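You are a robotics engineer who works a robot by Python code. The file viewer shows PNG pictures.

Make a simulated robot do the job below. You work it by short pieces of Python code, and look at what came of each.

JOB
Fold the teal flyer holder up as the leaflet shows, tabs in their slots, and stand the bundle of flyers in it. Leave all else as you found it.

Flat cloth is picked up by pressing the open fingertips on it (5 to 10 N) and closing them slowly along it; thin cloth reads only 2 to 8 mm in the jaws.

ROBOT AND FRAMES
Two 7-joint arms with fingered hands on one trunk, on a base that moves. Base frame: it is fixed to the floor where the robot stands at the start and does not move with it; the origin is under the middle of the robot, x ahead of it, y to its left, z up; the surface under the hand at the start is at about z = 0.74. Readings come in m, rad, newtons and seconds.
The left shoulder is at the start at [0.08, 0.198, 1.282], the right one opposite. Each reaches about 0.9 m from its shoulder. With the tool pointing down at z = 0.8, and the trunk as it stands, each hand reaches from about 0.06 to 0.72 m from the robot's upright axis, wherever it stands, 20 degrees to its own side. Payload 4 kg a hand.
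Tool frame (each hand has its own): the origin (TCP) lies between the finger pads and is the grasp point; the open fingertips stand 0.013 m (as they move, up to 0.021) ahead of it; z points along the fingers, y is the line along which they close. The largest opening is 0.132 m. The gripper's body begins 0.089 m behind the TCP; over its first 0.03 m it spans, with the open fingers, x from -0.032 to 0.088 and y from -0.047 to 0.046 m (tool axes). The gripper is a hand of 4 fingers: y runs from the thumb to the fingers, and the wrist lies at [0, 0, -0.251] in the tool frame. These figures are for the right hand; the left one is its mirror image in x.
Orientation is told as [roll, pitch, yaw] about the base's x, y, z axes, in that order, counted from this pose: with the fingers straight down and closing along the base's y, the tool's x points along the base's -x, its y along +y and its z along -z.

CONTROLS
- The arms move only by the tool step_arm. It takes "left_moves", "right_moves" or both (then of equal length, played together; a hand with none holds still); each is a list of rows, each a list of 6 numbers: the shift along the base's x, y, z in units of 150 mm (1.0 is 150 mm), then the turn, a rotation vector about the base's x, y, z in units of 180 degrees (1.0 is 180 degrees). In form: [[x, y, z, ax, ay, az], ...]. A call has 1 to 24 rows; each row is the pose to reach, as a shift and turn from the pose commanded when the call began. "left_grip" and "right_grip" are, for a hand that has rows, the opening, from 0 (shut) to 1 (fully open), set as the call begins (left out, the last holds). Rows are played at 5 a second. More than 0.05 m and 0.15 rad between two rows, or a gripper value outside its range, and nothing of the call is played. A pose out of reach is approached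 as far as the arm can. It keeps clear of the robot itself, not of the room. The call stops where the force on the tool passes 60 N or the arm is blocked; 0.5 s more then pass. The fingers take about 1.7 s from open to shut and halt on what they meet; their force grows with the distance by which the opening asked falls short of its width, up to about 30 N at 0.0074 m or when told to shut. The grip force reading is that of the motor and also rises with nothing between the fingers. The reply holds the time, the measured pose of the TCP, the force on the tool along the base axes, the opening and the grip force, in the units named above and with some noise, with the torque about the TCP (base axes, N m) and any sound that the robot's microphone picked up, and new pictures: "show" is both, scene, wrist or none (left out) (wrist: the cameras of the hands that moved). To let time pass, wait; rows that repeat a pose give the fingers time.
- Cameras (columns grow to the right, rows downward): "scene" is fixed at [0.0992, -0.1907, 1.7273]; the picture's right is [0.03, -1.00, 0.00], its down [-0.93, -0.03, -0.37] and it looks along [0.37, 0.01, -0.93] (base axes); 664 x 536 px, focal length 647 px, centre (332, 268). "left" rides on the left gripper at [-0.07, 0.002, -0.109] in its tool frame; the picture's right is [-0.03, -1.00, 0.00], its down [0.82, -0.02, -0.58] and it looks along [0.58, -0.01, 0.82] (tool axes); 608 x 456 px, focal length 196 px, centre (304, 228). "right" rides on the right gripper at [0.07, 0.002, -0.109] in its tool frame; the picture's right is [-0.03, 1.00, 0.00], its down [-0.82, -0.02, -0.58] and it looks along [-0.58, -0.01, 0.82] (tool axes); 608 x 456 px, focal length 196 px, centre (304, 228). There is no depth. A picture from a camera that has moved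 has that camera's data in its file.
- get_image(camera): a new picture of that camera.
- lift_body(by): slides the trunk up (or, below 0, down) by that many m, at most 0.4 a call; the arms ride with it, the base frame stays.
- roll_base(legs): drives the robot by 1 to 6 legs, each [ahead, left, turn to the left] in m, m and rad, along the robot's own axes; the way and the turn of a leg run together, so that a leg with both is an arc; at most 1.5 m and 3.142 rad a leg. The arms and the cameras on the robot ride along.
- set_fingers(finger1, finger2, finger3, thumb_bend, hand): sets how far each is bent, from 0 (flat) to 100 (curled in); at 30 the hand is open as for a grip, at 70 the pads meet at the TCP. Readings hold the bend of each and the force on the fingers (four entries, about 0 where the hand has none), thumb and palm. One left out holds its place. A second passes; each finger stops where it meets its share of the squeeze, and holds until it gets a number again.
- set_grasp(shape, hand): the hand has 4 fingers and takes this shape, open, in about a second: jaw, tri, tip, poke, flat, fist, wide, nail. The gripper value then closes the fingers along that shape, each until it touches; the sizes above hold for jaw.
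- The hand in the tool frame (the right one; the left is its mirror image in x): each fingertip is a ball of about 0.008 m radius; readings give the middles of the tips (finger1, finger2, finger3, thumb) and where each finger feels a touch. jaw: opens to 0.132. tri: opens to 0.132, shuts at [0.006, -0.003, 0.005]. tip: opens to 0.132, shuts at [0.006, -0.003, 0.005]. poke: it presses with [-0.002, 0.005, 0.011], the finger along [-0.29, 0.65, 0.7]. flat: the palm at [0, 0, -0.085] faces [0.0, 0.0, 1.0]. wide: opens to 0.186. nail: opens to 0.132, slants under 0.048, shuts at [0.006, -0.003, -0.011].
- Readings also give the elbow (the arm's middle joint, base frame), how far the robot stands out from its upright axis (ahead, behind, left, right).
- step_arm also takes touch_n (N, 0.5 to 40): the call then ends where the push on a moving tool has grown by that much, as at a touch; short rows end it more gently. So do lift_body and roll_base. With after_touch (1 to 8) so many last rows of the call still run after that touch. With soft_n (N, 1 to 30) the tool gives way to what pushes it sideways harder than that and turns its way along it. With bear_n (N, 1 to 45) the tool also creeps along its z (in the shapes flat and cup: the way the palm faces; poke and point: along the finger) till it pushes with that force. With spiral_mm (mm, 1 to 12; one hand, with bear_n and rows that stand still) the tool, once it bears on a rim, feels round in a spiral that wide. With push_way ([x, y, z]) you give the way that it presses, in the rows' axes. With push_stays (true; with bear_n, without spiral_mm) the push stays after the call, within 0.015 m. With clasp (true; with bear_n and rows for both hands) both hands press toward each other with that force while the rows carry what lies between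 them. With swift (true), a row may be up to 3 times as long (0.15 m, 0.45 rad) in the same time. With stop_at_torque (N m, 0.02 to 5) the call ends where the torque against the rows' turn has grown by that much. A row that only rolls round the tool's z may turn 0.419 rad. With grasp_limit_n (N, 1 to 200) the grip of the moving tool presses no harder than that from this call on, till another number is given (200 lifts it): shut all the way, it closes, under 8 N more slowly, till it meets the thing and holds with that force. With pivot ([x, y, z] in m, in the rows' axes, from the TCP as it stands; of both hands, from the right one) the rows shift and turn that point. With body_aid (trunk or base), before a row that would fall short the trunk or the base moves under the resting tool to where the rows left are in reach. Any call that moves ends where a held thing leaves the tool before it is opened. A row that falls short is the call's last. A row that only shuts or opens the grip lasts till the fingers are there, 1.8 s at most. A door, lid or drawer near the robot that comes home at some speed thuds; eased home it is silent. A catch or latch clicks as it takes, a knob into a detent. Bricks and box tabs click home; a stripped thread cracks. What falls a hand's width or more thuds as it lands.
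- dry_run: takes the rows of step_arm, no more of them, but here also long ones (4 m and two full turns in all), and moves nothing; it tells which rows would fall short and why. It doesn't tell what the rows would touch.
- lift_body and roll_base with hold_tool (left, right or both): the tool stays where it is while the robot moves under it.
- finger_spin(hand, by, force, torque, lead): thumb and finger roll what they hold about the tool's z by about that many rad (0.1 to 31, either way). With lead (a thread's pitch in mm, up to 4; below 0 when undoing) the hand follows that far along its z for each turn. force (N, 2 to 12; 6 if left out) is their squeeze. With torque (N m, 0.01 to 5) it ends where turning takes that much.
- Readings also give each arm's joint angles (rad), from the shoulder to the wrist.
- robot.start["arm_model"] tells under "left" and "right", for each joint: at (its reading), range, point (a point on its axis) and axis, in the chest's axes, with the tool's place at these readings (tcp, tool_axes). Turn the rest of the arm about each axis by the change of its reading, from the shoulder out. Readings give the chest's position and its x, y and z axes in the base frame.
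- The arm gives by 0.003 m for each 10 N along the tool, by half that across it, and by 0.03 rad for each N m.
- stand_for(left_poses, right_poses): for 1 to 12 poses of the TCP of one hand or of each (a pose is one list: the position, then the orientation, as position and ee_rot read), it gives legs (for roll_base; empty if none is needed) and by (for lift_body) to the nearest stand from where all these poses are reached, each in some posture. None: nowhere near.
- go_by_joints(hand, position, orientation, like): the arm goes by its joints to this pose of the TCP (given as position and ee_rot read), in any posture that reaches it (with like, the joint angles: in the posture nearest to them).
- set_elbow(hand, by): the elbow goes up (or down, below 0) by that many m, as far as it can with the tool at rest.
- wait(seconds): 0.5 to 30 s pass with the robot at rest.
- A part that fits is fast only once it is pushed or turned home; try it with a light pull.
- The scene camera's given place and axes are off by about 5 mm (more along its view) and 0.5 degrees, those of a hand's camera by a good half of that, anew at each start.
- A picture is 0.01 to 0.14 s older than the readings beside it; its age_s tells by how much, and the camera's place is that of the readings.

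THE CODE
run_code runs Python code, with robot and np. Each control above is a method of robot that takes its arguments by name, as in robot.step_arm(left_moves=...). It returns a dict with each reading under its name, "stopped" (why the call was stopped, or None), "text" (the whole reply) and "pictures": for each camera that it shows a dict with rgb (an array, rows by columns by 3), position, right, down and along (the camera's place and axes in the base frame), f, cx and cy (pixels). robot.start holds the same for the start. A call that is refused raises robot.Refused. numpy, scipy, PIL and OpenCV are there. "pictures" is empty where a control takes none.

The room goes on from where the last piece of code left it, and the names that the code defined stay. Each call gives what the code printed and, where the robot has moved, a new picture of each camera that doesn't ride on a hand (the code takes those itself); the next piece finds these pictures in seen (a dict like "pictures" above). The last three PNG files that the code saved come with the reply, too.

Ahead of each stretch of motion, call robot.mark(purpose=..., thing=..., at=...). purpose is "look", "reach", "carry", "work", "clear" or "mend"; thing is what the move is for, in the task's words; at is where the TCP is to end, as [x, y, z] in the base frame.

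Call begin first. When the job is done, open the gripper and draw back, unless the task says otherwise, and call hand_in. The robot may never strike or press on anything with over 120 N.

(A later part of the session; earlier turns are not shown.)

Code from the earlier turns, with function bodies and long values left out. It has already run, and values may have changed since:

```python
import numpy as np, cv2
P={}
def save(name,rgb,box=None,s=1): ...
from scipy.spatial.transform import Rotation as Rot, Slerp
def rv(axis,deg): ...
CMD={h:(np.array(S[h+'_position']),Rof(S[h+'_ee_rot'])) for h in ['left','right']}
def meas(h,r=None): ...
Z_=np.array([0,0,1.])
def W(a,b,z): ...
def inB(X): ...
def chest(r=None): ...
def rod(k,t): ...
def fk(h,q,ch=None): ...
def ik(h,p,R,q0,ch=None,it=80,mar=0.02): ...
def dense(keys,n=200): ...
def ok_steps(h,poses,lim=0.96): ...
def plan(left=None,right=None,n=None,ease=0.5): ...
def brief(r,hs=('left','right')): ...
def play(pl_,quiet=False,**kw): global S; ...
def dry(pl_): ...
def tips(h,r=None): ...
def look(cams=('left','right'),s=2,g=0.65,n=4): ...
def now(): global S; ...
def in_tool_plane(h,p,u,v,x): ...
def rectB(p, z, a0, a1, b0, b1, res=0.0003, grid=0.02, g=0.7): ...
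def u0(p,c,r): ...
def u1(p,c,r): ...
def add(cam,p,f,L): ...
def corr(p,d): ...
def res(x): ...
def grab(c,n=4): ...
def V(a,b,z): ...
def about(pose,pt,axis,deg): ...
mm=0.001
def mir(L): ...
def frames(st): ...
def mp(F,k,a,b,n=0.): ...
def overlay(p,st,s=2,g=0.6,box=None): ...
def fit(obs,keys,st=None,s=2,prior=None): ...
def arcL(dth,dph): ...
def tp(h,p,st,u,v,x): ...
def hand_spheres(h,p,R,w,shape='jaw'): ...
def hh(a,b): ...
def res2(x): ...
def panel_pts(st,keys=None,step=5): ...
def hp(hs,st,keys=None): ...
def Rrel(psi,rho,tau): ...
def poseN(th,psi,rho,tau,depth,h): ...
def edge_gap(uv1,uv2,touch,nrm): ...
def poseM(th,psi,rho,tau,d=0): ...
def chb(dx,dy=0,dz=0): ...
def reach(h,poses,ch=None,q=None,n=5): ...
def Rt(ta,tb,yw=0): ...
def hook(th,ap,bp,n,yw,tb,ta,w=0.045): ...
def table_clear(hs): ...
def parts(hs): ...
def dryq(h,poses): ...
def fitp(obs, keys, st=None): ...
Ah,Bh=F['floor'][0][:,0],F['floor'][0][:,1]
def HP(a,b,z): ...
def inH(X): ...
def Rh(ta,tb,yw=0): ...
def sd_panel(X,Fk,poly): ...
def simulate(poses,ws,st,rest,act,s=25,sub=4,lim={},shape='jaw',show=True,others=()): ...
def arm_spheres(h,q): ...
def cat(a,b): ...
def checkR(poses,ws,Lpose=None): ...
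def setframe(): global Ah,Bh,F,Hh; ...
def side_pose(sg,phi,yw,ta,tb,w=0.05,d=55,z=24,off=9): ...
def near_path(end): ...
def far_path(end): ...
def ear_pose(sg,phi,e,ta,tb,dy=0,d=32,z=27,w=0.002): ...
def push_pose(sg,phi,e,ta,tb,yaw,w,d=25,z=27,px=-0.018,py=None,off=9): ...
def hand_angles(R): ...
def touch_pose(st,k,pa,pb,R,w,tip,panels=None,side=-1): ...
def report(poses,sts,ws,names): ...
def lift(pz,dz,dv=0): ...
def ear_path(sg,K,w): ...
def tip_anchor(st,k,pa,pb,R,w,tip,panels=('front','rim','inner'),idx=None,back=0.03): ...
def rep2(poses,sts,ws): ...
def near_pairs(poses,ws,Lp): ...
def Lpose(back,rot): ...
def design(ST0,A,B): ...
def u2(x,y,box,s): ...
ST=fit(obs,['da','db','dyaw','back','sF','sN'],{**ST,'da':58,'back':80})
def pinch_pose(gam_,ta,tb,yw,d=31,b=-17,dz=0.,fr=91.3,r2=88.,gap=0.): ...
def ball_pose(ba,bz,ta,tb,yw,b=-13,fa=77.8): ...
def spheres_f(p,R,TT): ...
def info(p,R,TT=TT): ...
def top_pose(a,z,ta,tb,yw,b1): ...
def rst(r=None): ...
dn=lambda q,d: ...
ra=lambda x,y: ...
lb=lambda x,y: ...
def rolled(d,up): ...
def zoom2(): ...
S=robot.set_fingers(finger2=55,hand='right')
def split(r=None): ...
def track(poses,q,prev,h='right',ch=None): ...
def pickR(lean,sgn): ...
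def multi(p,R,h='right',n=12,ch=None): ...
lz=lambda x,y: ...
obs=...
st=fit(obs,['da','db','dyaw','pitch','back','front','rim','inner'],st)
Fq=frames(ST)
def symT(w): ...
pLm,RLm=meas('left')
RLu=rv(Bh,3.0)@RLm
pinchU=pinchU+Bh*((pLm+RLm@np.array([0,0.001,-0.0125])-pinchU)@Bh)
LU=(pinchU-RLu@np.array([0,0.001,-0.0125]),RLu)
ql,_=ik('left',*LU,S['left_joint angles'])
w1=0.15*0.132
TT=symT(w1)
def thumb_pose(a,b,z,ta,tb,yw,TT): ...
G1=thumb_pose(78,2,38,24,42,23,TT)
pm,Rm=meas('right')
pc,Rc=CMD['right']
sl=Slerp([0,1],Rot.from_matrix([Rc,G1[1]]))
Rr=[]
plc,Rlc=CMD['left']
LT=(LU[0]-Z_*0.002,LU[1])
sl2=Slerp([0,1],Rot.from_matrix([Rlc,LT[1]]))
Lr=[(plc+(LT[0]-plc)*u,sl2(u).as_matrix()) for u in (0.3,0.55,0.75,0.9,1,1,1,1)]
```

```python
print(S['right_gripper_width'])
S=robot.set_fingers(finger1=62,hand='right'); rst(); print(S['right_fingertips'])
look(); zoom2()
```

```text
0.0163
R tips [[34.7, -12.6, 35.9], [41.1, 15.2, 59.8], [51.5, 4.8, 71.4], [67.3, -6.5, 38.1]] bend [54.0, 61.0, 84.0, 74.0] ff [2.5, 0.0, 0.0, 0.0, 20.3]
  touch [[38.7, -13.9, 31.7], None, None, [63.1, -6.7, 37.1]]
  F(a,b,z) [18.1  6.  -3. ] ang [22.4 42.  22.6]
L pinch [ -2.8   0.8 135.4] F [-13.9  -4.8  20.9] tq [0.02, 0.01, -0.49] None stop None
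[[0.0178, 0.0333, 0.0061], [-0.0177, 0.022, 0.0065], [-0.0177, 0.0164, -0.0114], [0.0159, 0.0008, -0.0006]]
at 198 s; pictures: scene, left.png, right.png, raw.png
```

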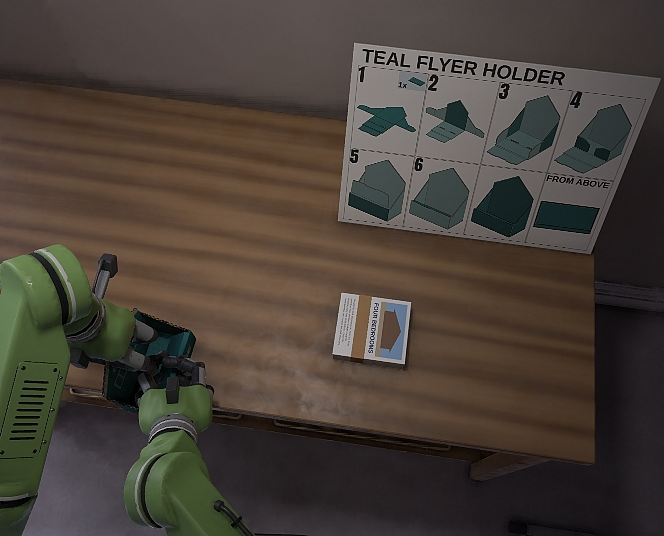

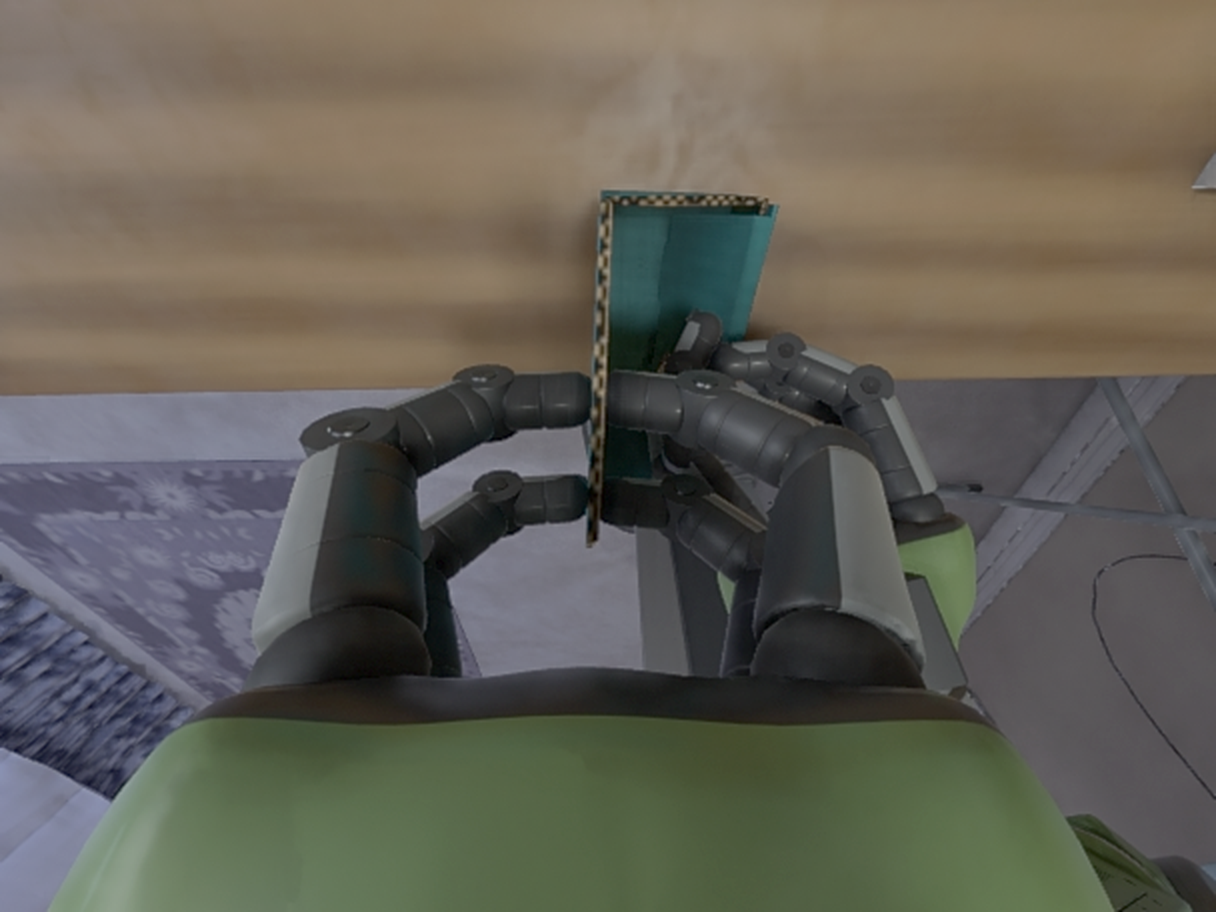

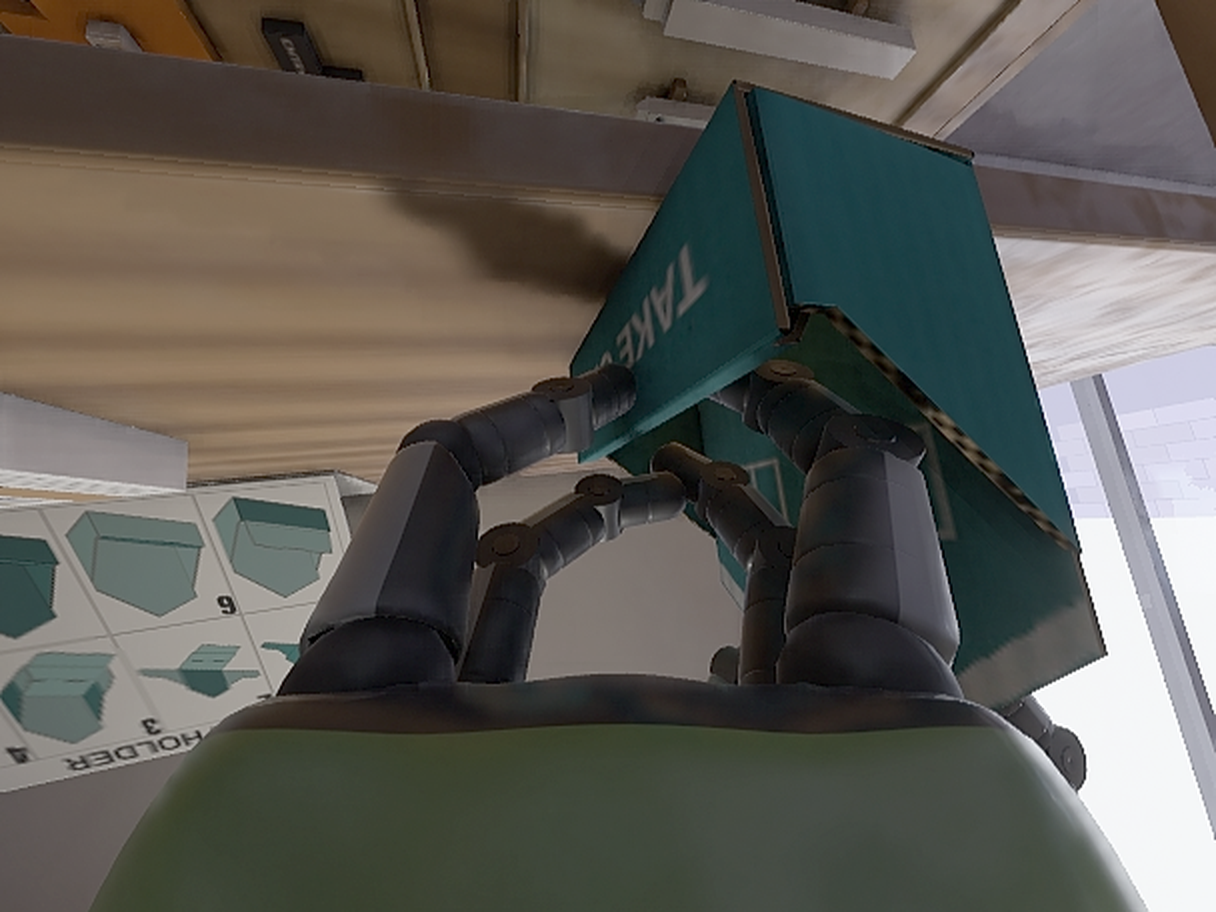

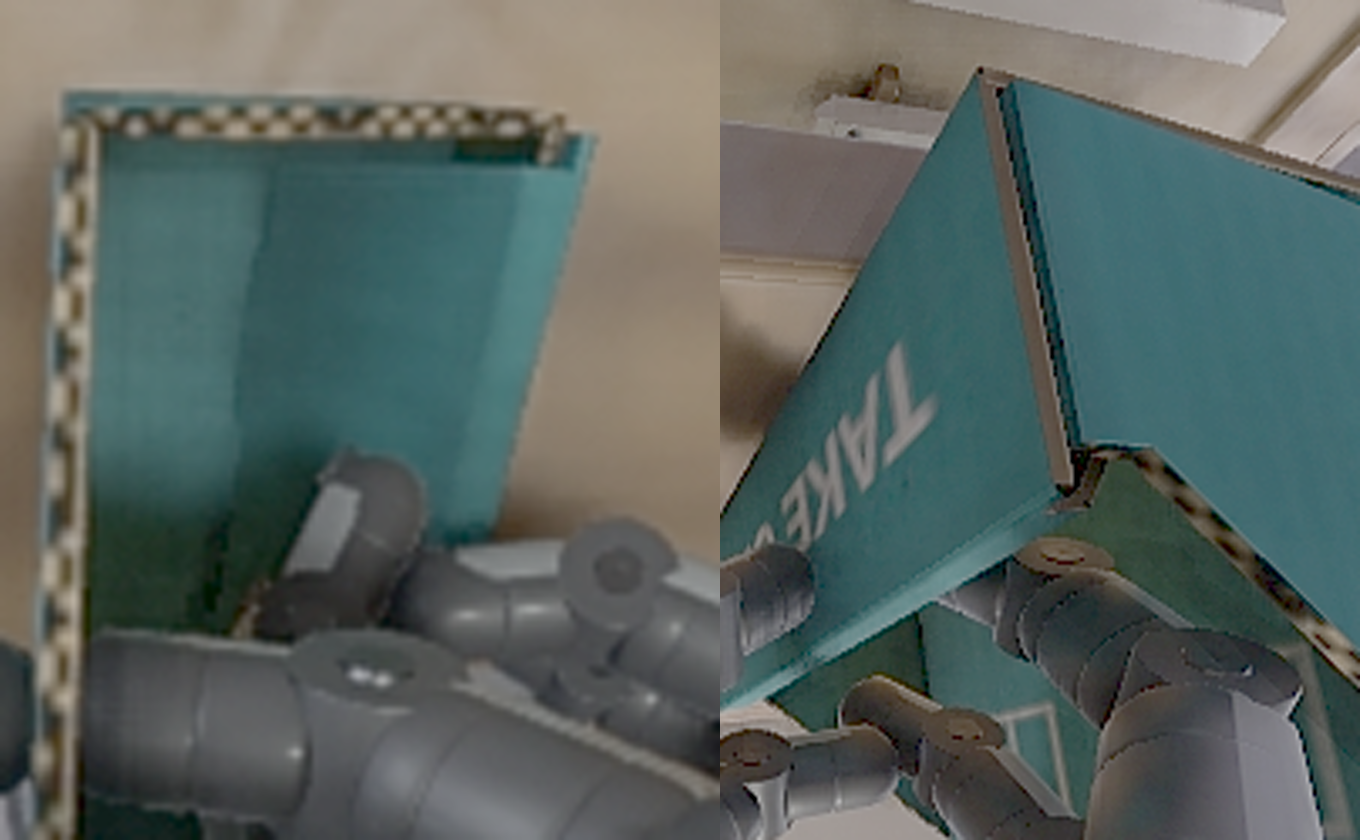

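```python
S=robot.set_fingers(finger3=62,thumb_bend=66,hand='right'); rst(); print(S['right_fingertips'])
look(); zoom2()
```

```text
R tips [[26.7, -12.6, 43.1], [37.1, 15.5, 67.6], [78.6, 26.8, 62.6], [71.9, 0.1, 39.8]] bend [52.0, 61.0, 62.0, 68.0] ff [1.1, 0.0, 0.1, 0.0, 8.7]
  touch [[29.6, -12.8, 36.8], None, None, [66.2, 0.6, 40.1]]
  F(a,b,z) [ 5.3  1.7 -0.2] ang [23.6 42.1 22.8]
L pinch [ -1.3   0.3 134.5] F [-7.9 -2.  19.5] tq [0.04, 0.02, -0.26] None stop None
[[0.018, 0.0366, 0.0068], [-0.0178, 0.0219, 0.0059], [-0.0174, -0.0214, 0.0045], [0.0166, -0.0103, 0.0041]]
at 199 s; pictures: scene, left.png, right.png, raw.png
```

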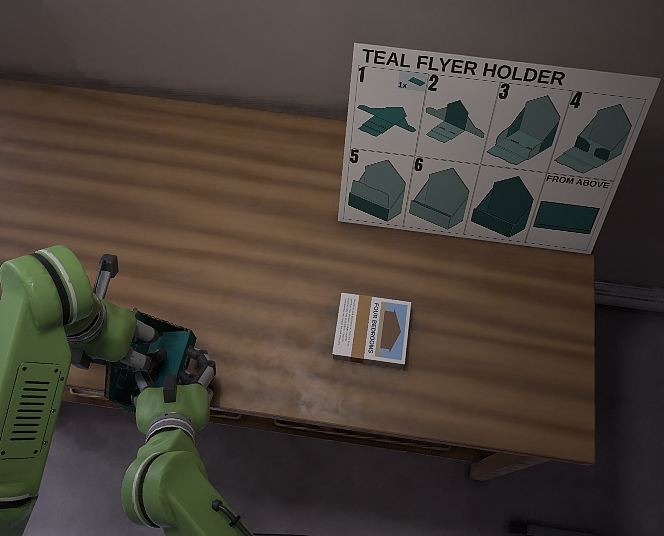

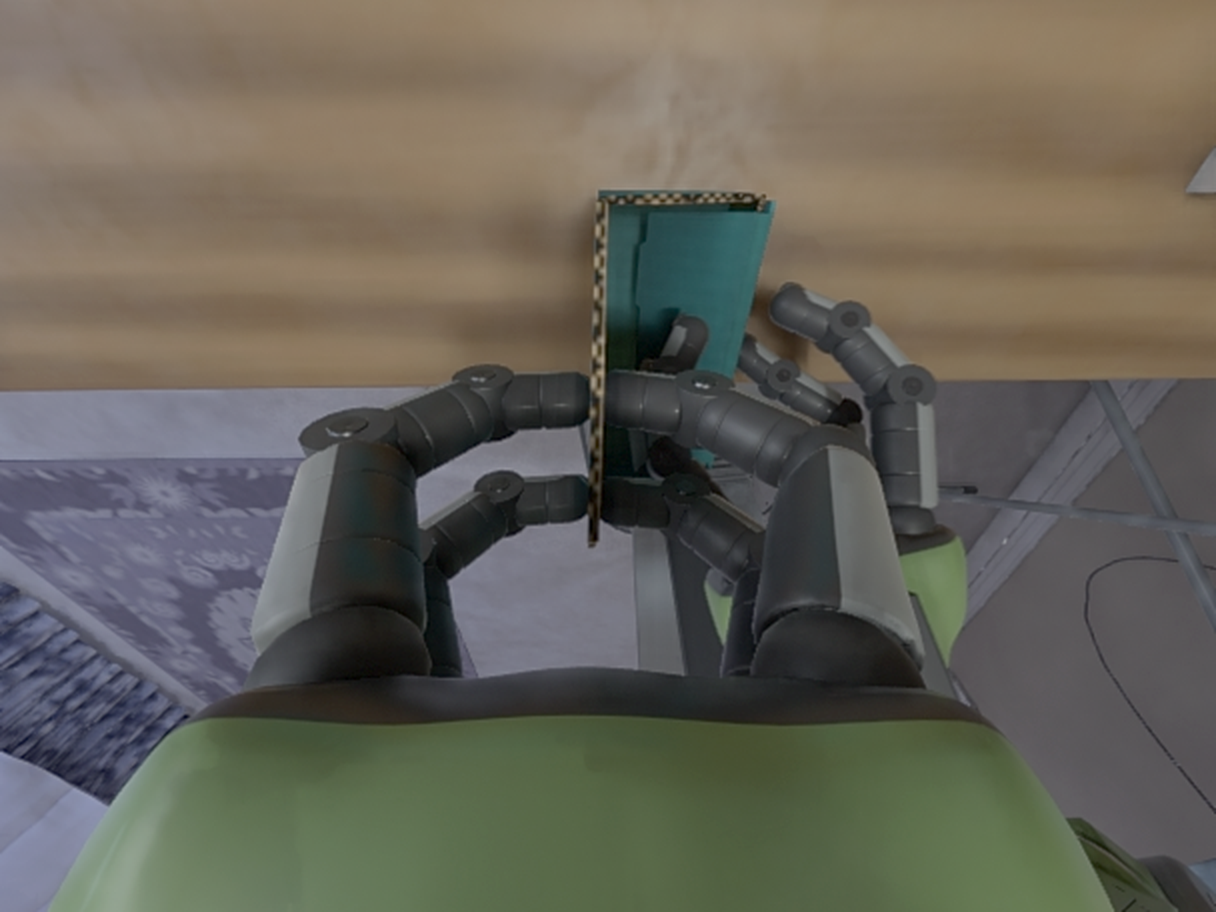

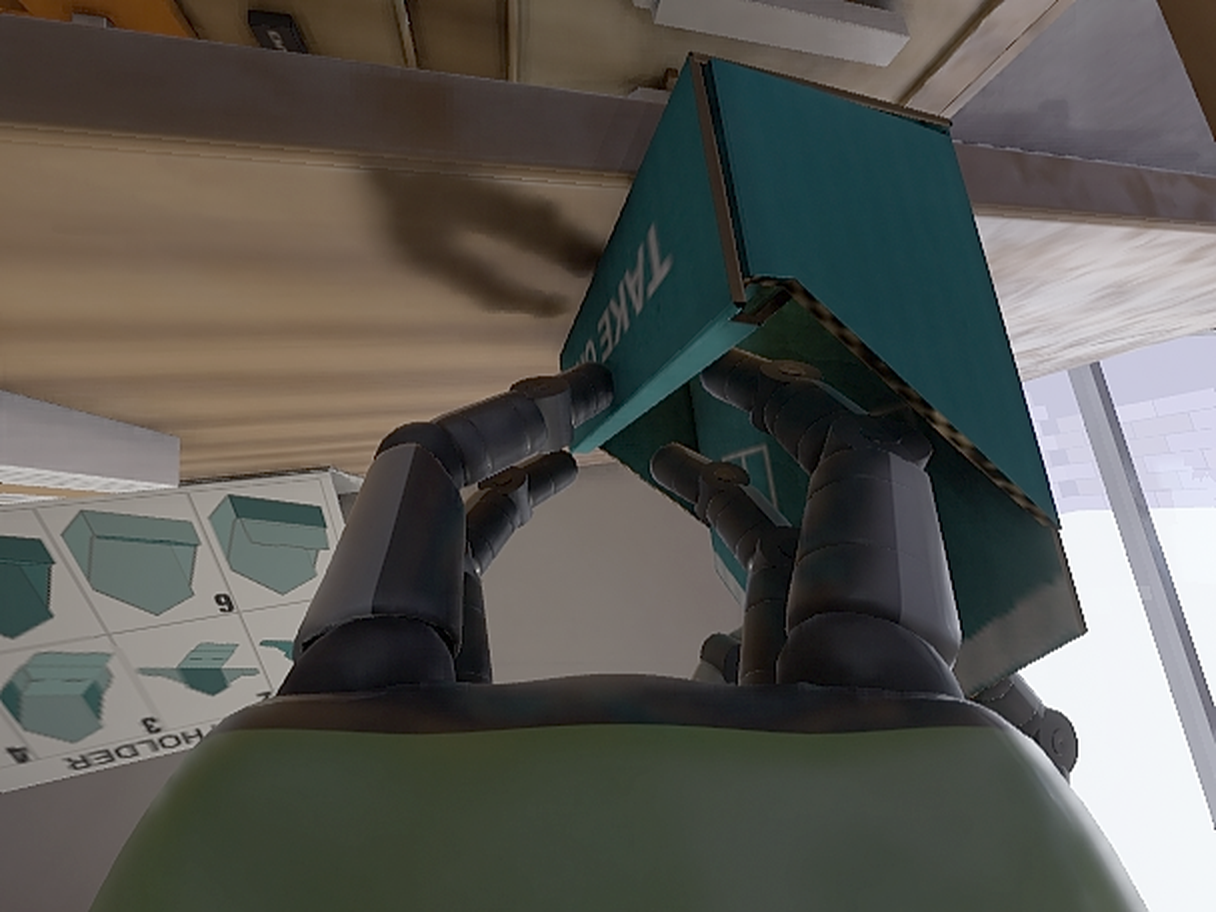

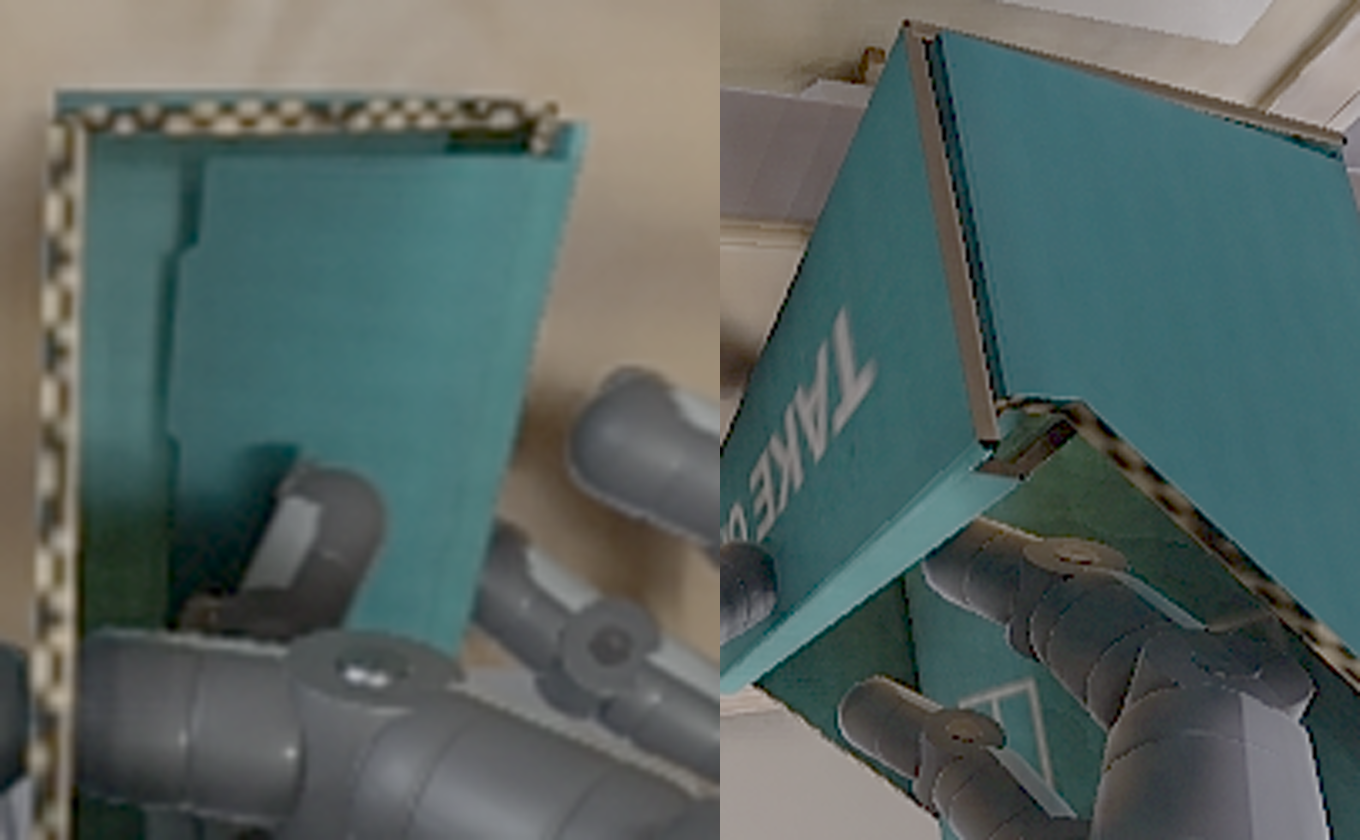

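```python
S=robot.set_fingers(finger1=62,thumb_bend=62,hand='right'); rst(); print(S['right_fingertips'])
look(); zoom2()
```

```text
R tips [[37.3, -9.1, 41.3], [34.5, 15.4, 67.5], [76.0, 26.7, 62.4], [73.4, -1.5, 41.3]] bend [61.0, 61.0, 62.0, 63.0] ff [2.0, 0.0, 0.1, 0.0, 3.7]
  touch [[40.9, -10.2, 36.6], None, None, [66.9, -0.3, 42.2]]
  F(a,b,z) [0.6 0.8 0.5] ang [23.7 41.9 22.8]
L pinch [ -1.1   0.2 134.5] F [-5.2 -1.2 19.3] tq [0.05, 0.01, -0.16] None stop None
[[0.0182, 0.0228, 0.0065], [-0.0178, 0.0219, 0.0059], [-0.0174, -0.0214, 0.0045], [0.0168, -0.0136, 0.0008]]
at 201 s; pictures: scene, left.png, right.png, raw.png
```

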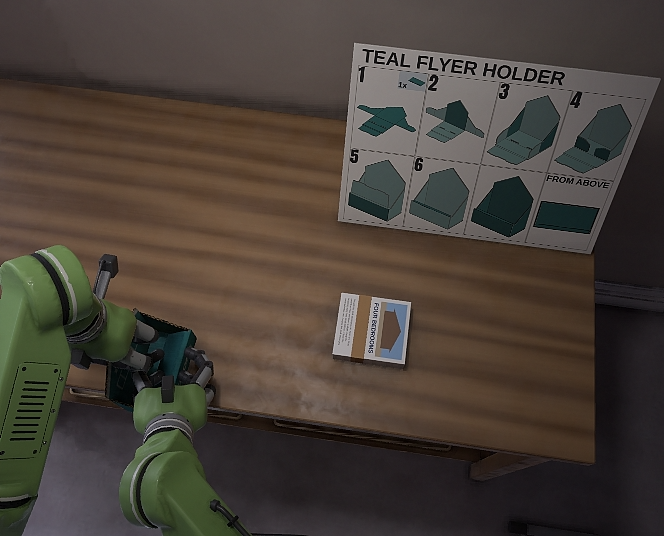

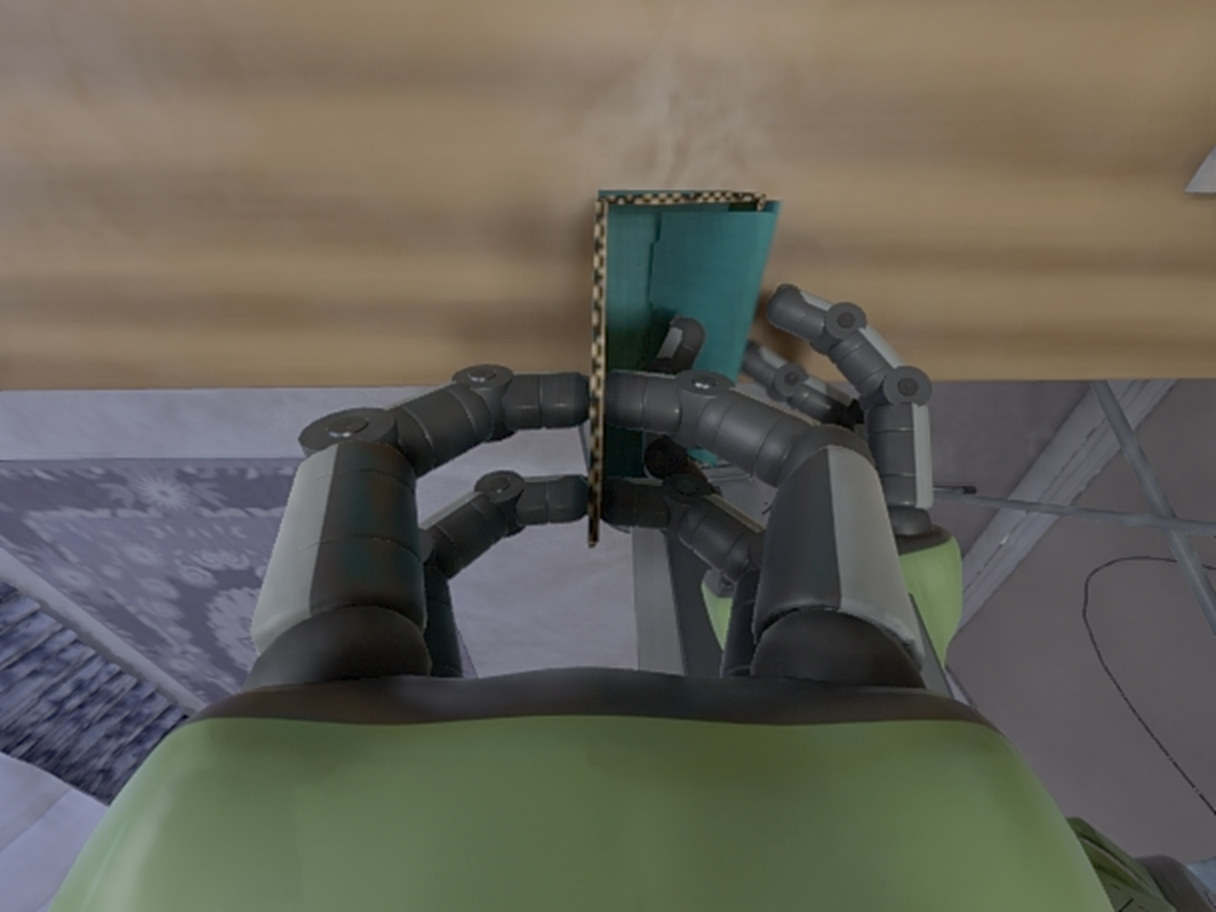

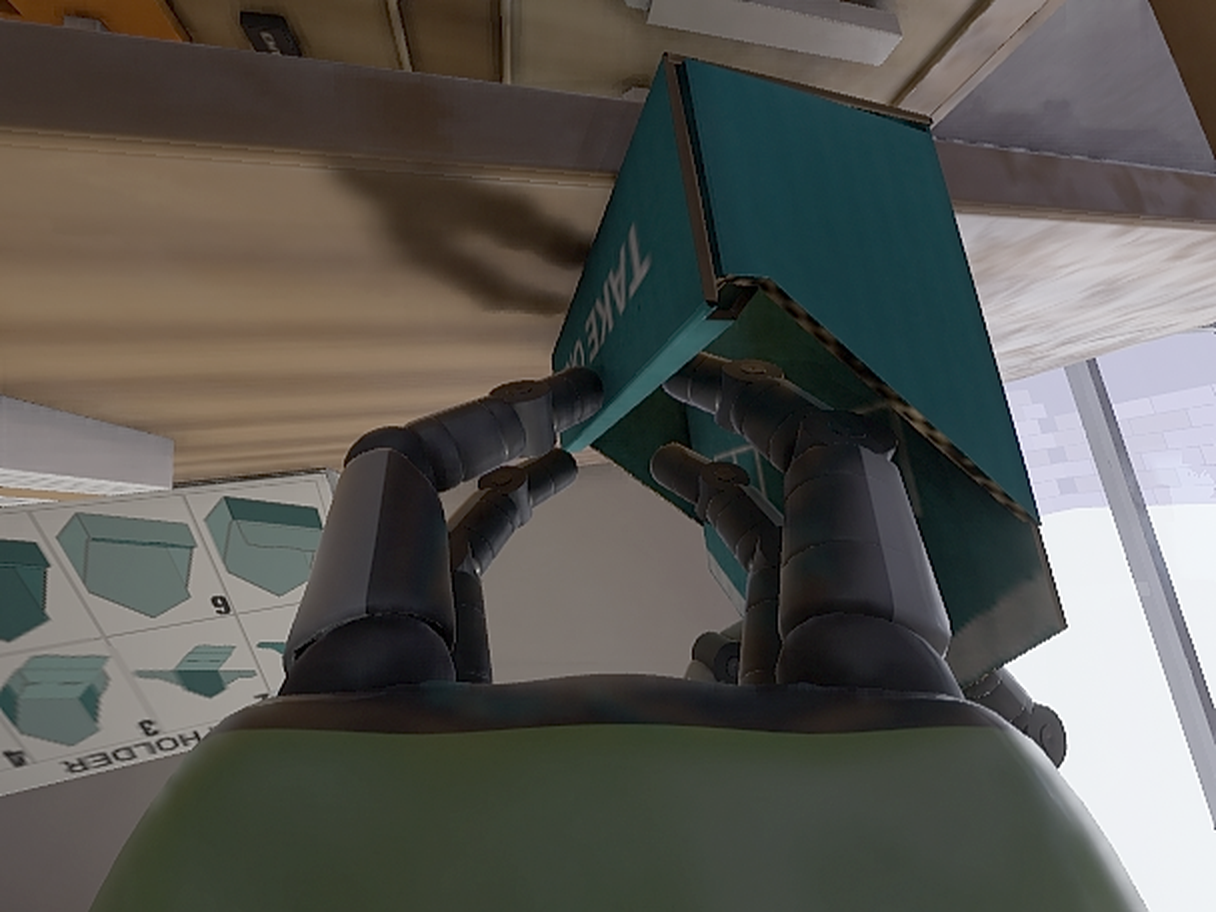

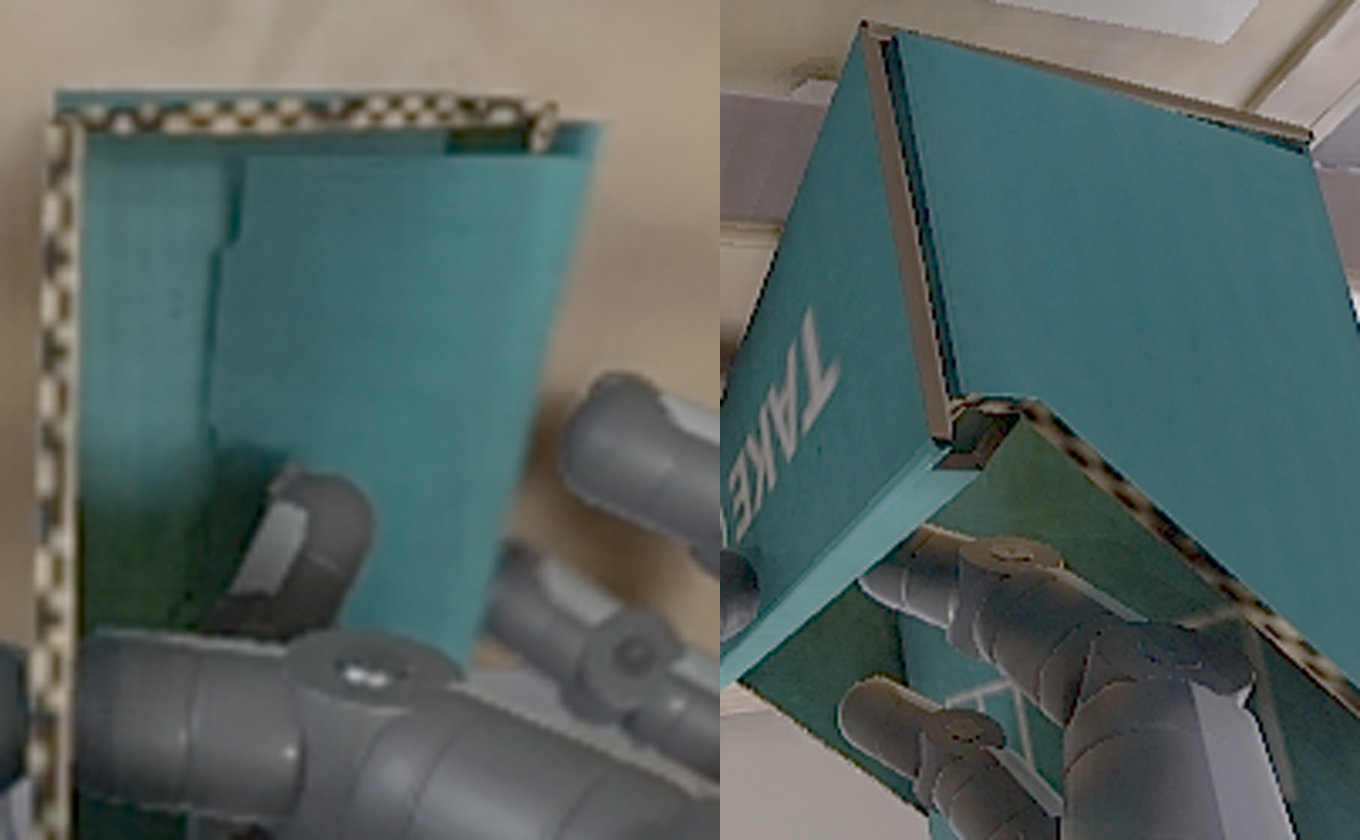

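```python
obs=[('right','front',117.3,-65.7,712,300),('right','front',69.2,-65.7,668,57),('right','sN',-46.5,-122,762,280),('right','floor',0,-65.7,930,121),('right','sN',-95,-64.2,1035,521),
 ('left','front',117.3,65.7,*lz(597,124)),('left','inner',170,58.3,*lz(247,158)),('left','inner',173,44,*lz(224,255)),('left','sF',-95,64.2,*lz(65,120)),('left','sF',-46,129.8,*lz(548,108))]
st=dict(ST); st.update(rim=95,inner=35)
st=fit(obs,['da','db','dyaw','back','front','rim','inner'],st)
ST.update({k:st[k] for k in ('da','db','dyaw','back')}); setframe(); Fq=frames(ST); rst()
save('a.png',overlay(P['right'],st,4,0.4,(250,20,588,280)))
TT=np.array(S['right_fingertips'])
def f1_pose(a,b,z,ta,tb,yw,TT):
    R=Rh(ta,tb,yw); return (HP(a,b,z)-R@TT[0],R)
```

```text
{'da': 44.5, 'db': -180.0, 'dyaw': -4.3, 'back': 92.2, 'front': 88.5, 'rim': 68.2, 'inner': 64.1} res [-0.5  0.5 -0.2  0.1  0.7  0.   0.8 -0.6  0.8  2.6 -1.3 -1.7  0.3 -0.9 -0.3  0.   1.8 -1.3  1.1  0.3]
R tips [[43.1, -9.2, 41.3], [39.9, 15.3, 67.5], [81.2, 27.3, 62.4], [79.1, -0.9, 41.3]] bend [61.0, 61.0, 62.0, 63.0] ff [2.0, 0.0, 0.1, 0.0, 3.7]
  touch [[46.7, -10.2, 36.6], None, None, [72.6, 0.1, 42.2]]
  F(a,b,z) [0.5 0.8 0.5] ang [24.5 41.5 23.9]
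L pinch [  4.6  -0.5 134.5] F [-5.1 -1.3 19.3] tq [0.05, 0.01, -0.16] None stop None
at 201 s; pictures: a.png
```

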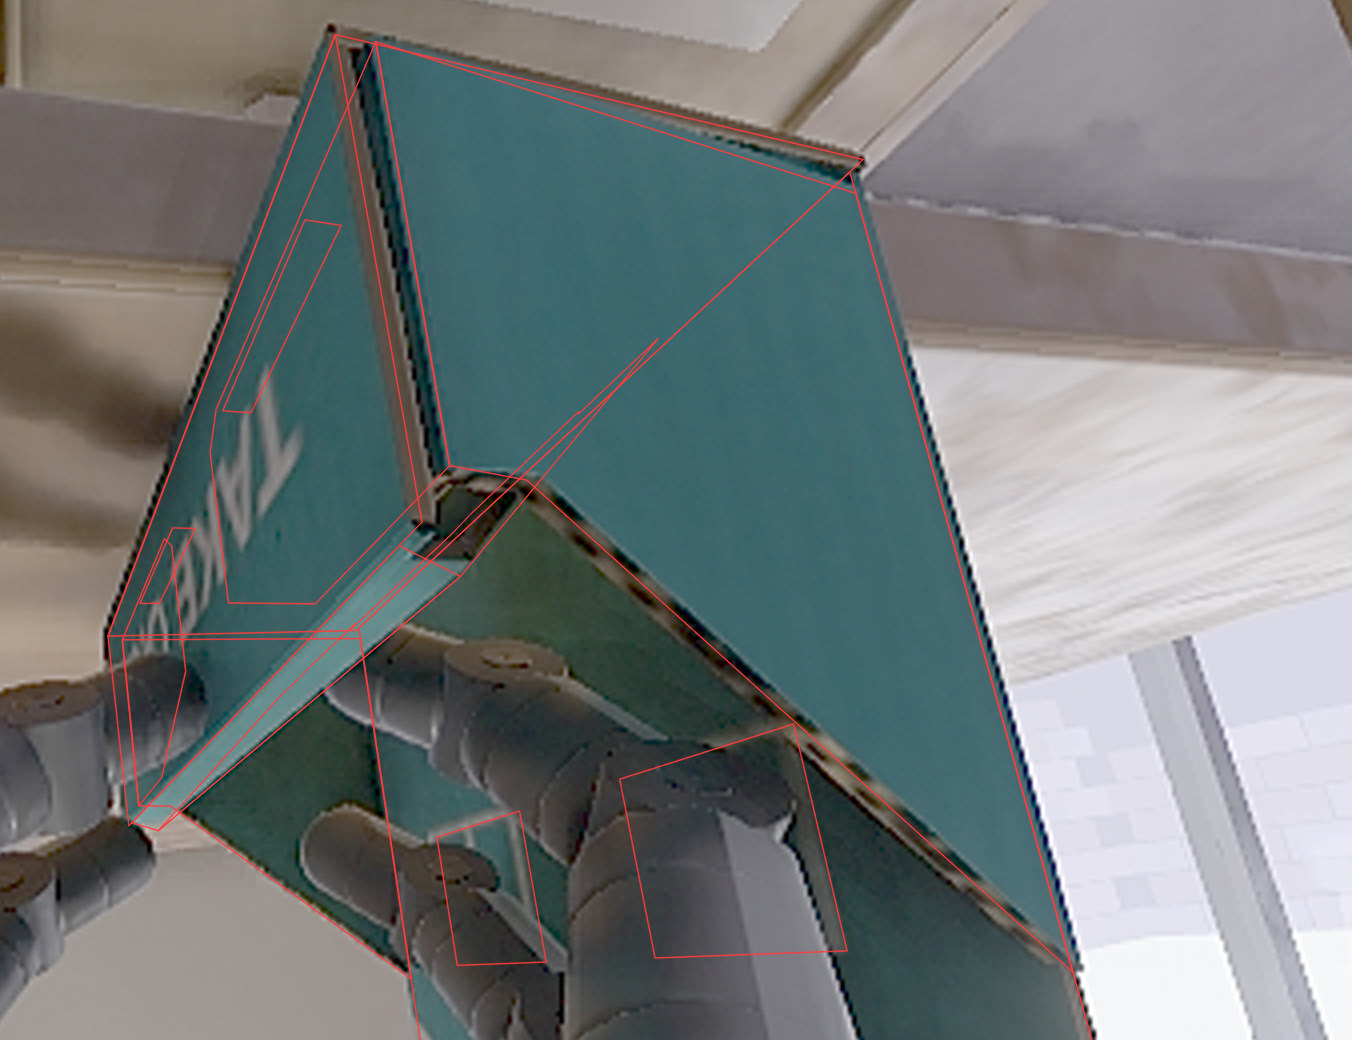

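```python
def mixpose(ath,b1,z1,ta,tb,yw,TT):
    R=Rh(ta,tb,yw); p=HP(0,b1,z1)-R@TT[0]; p=p+Ah*(ath*mm-(p+R@TT[3]-HP(0,0,0))@Ah); return (p,R)
keysR=[mixpose(79,-9.5,41,22,34,17,TT),mixpose(78.5,-10,37,16,20,8,TT),mixpose(78,-11,28,9,7,2,TT),mixpose(77.5,-12,14.5,5,0,0,TT)]
pLm,RLm=meas('left')
keysL=[(pLm+Z_*0.003,RLm),(pLm+(Z_*30+Bh*6)*mm,RLm),(pLm+(Z_*60+Bh*10-Ah*12)*mm,RLm),(np.array([0.31,0.21,0.955]),RLm),(np.array([0.28,0.29,0.965]),RLm)]
plL=[(CMD['left'][0]*0.4+pLm*0.6,RLm)]+[keysL[0]]
CMDsave=CMD['left']; CMD['left']=keysL[0]; plL+=plan(left=keysL[1:],n=9,ease=0.6)['left']; CMD['left']=CMDsave
plR=plan(right=keysR,n=11,ease=0.5)['right']; plR=[CMD['right']]*6+plR
n=len(plR); plL+= [plL[-1]]*(n-len(plL))
ql=np.array(S['left_joint angles']); qr=np.array(S['right_joint angles'])
for gl,gr in zip(plL,plR):
    ql,el=ik('left',*gl,ql); qr,er=ik('right',*gr,qr)
    Ls=cat(hand_spheres('left',*gl,0.02,'nail'),arm_spheres('left',ql)); T,c1,c2,c3=info(*gr,TT)
    cA=hh(cat(spheres_f(*gr,TT),arm_spheres('right',qr)),Ls)
    print(inH(gl[0]),T.tolist(),'L %.0f/%.0f side %.0f back %.0f'%(c1*1e3,cA*1e3,c2*1e3,c3*1e3),round(qr[4],2),round(el*1e3),round(er*1e3))
```

```text
[  6.8  -0.4 121.5] [[44.8, -9.0, 42.4], [41.6, 15.5, 68.6], [82.9, 27.5, 63.4], [80.8, -0.7, 42.3]] L 6/6 side 9 back 21 2.39 0 0
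[  5.4  -0.3 125. ] [[44.8, -9.0, 42.4], [41.6, 15.5, 68.6], [82.9, 27.5, 63.4], [80.8, -0.7, 42.3]] L 9/9 side 9 back 21 2.39 0 0
[  5.7   3.2 140.5] [[44.8, -9.0, 42.4], [41.6, 15.5, 68.6], [82.9, 27.5, 63.4], [80.8, -0.7, 42.3]] L 22/22 side 9 back 21 2.39 0 0
[  2.8   8.1 164.4] [[44.8, -9.0, 42.4], [41.6, 15.5, 68.6], [82.9, 27.5, 63.4], [80.8, -0.7, 42.3]] L 41/41 side 9 back 21 2.39 0 0
[-11.7   8.4 187. ] [[44.8, -9.0, 42.4], [41.6, 15.5, 68.6], [82.9, 27.5, 63.4], [80.8, -0.7, 42.3]] L 62/62 side 9 back 21 2.39 0 0
[-38.8  -1.5 201.4] [[44.8, -9.0, 42.4], [41.6, 15.5, 68.6], [82.9, 27.5, 63.4], [80.8, -0.7, 42.3]] L 82/82 side 9 back 21 2.39 0 0
[-73.3 -16.7 211.5] [[44.1, -9.2, 42.0], [41.4, 16.5, 67.1], [82.8, 27.8, 61.0], [80.1, -1.3, 41.2]] L 106/106 side 10 back 21 2.42 0 0
[-103.5  -31.2  217.8] [[43.3, -9.4, 41.4], [41.3, 17.9, 64.9], [82.7, 28.2, 57.6], [79.4, -2.1, 39.8]] L 129/129 side 13 back 21 2.47 6 0
[-129.2  -45.8  222.2] [[42.7, -9.6, 40.6], [41.3, 19.5, 61.9], [82.9, 28.4, 53.6], [79.0, -3.1, 38.3]] L 139/139 side 16 back 21 2.52 18 0
[-149.7  -58.8  224.4] [[42.5, -9.7, 39.5], [41.3, 21.1, 58.1], [83.1, 28.6, 49.6], [78.8, -4.1, 37.0]] L 148/147 side 19 back 20 2.54 27 0
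[-163.1  -67.7  225. ] [[42.2, -9.8, 38.2], [41.4, 22.6, 53.8], [83.4, 28.5, 45.1], [78.6, -5.1, 35.6]] L 157/157 side 23 back 20 2.56 32 0
[-163.1  -67.7  225. ] [[41.9, -10.1, 36.3], [41.5, 23.7, 48.8], [83.8, 28.0, 40.4], [78.5, -6.2, 33.9]] L 162/162 side 27 back 18 2.56 32 0
[-163.1  -67.7  225. ] [[41.7, -10.4, 33.7], [41.5, 24.3, 43.2], [84.1, 27.2, 36.0], [78.4, -7.4, 32.3]] L 155/155 side 30 back 16 2.54 32 0
[-163.1  -67.7  225. ] [[41.4, -10.8, 30.5], [41.6, 24.6, 37.1], [84.4, 26.2, 31.1], [78.2, -8.5, 30.1]] L 147/147 side 33 back 15 2.52 32 0
[-163.1  -67.7  225. ] [[41.1, -11.2, 26.1], [41.6, 24.6, 30.3], [84.7, 25.3, 25.5], [77.9, -9.3, 26.8]] L 140/140 side 36 back 13 2.5 32 0
[-163.1  -67.7  225. ] [[40.9, -11.6, 20.0], [41.6, 24.3, 22.0], [84.8, 24.3, 18.6], [77.7, -10.1, 21.7]] L 135/135 side 38 back 12 2.49 32 0
[-163.1  -67.7  225. ] [[40.7, -12.0, 14.5], [41.7, 24.0, 15.0], [84.9, 23.6, 12.6], [77.5, -10.6, 17.0]] L 131/131 side 40 back 10 2.49 32 0
at 201 s; pictures: none, as the robot has not moved
```

```python
ql0=np.array(S['left_joint angles']); print(ql0)
for pos,Rq,nm in [([0.31,0.24,0.95],RLm,'same'),([0.31,0.24,0.95],rv(Z_,20)@RLm,'+20'),([0.33,0.24,0.95],rv([0,1,0],-15)@RLm,'pitch'),([0.31,0.25,0.95],rv([0,1,0],-15)@rv(Z_,15)@RLm,'pitch+15'),([0.31,0.25,0.95],rv([1,0,0],-10)@rv([0,1,0],-15)@RLm,'pitch,roll')]:
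    q,e,w=track(keysL[1:3]+[(np.array(pos),Rq)],ql0,meas('left'),'left'); print(nm,np.round(q,2),round(e*1e3),round(w*1e3))
```

```text
[-0.227 -0.363  1.264  1.007  2.19   2.436 -2.443]
same [ 0.1  -0.47  1.64  0.87  1.98  2.7  -2.98] 2 2
+20 [ 0.1  -0.47  1.64  0.86  1.95  2.73 -2.66] 0 0
pitch [ 0.11 -0.58  1.46  1.26  2.27  2.37 -2.72] 0 0
pitch+15 [ 0.15 -0.64  1.43  1.36  2.24  2.42 -2.53] 0 0
pitch,roll [ 0.28 -0.63  1.46  1.3   2.44  2.44 -2.82] 0 0
at 201 s; pictures: none, as the robot has not moved
```

```python
keysL=[(pLm+Z_*0.003,RLm),(pLm+(Z_*30+Bh*6)*mm,RLm),(pLm+(Z_*60+Bh*10-Ah*12)*mm,RLm),(np.array([0.32,0.25,0.955]),rv([0,1,0],-12)@rv(Z_,18)@RLm)]
plL=[(CMD['left'][0]*0.4+pLm*0.6,RLm)]+[keysL[0]]
CMDsave=CMD['left']; CMD['left']=keysL[0]; plL+=plan(left=keysL[1:],n=9,ease=0.6)['left']; CMD['left']=CMDsave
plL+= [plL[-1]]*(len(plR)-len(plL))
print(dryq('left',plL),dryq('right',plR))
robot.mark(purpose='mend',thing='inner flap of the flyer holder',at=list(map(float,plR[-1][0])))
k=13
play({'left':plL[:k],'right':plR[:k]},quiet=True,left_grip=0.17); rst(); print(S['right_fingertips']); look(('right',))
```

```text
every row is in reach right hand would fall short: row 16, 17 (row 16: the arm would meet the other arm; short by 0.006 m and 0.052 rad; no clear posture reaches the last pose from here; it does with the base 0.1 m ahead and 0.0 to the left; it does wi
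R tips [[47.0, -9.7, 43.6], [40.8, 15.6, 69.6], [82.1, 27.6, 64.4], [83.5, 0.9, 41.6]] bend [62.0, 61.0, 62.0, 61.0] ff [1.8, 0.1, 0.1, 0.1, 1.5]
  touch [[48.0, -7.7, 35.7], None, None, [77.2, 2.4, 43.2]]
  F(a,b,z) [-0.1 -0.4  1. ] ang [24.5 41.5 23.9]
L pinch [  3.3  -1.7 132.3] F [-0.1  0.5 -0.2] tq [0.0, -0.01, 0.01] None stop stopped in row 4 (right hand): the held thing left the tool; the commanded pose is now the measured one
[[0.019, 0.0202, 0.005], [-0.0178, 0.0219, 0.0059], [-0.0174, -0.0214, 0.0045], [0.0174, -0.0177, 0.002]]
at 202 s; pictures: scene, right.png
```

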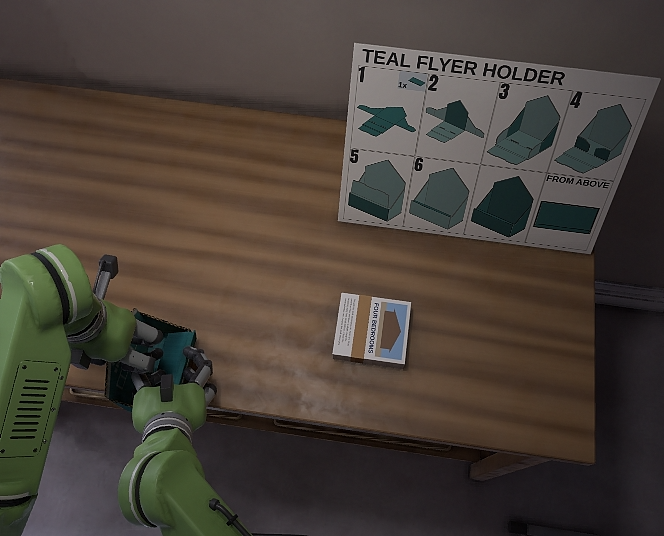

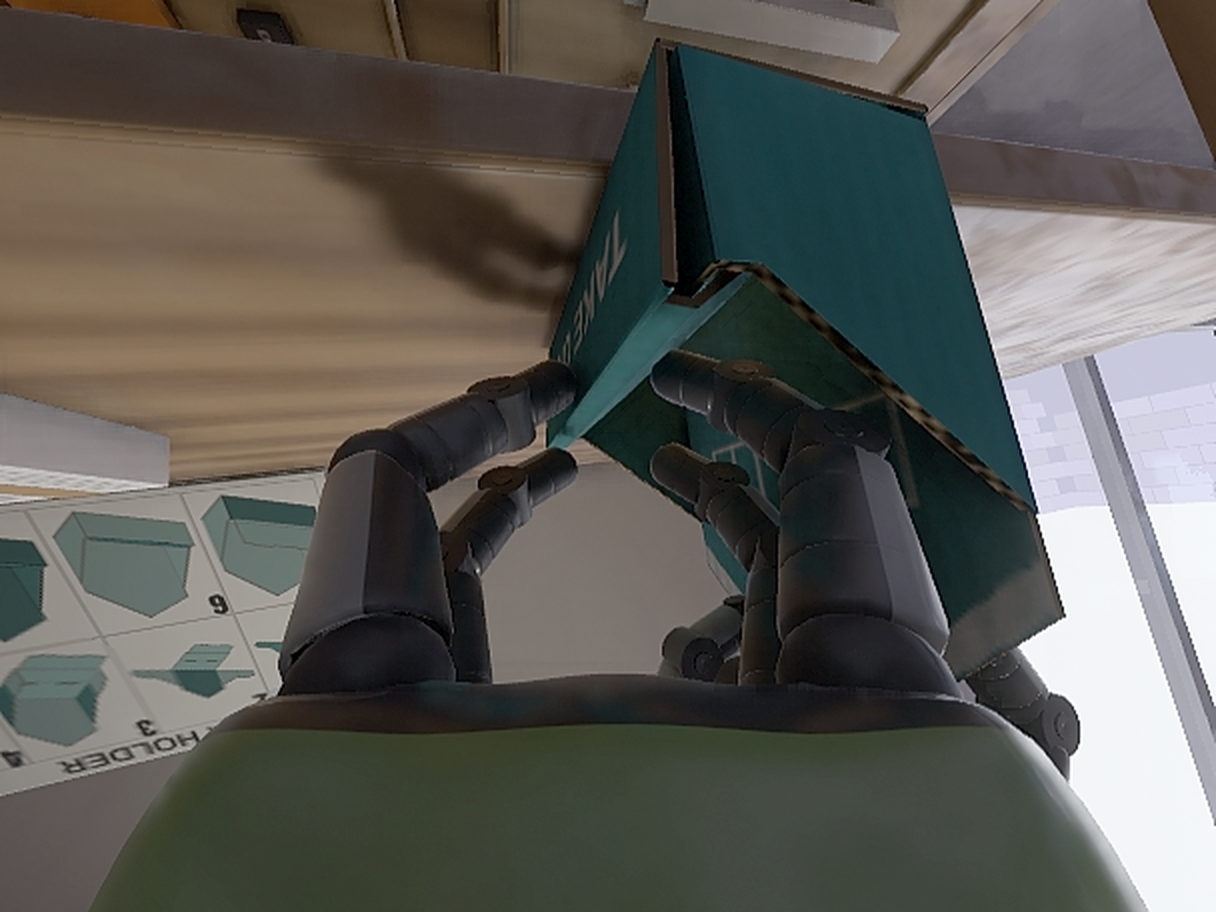

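```python
look(('left','right')); zoom2(); print(S['left_fingertips'],S['left_finger forces'],S['left_gripper_width'])
```

```text
[[-0.0183, 0.0181, -0.011], [0.0174, 0.0188, -0.0115], [0.0179, -0.0199, -0.0109], [-0.0189, -0.0195, -0.0109]] [0.0, 0.0, 0.0, 0.1, 0.0, 0.1] 0.0193
at 202 s; pictures: left.png, right.png, raw.png
```

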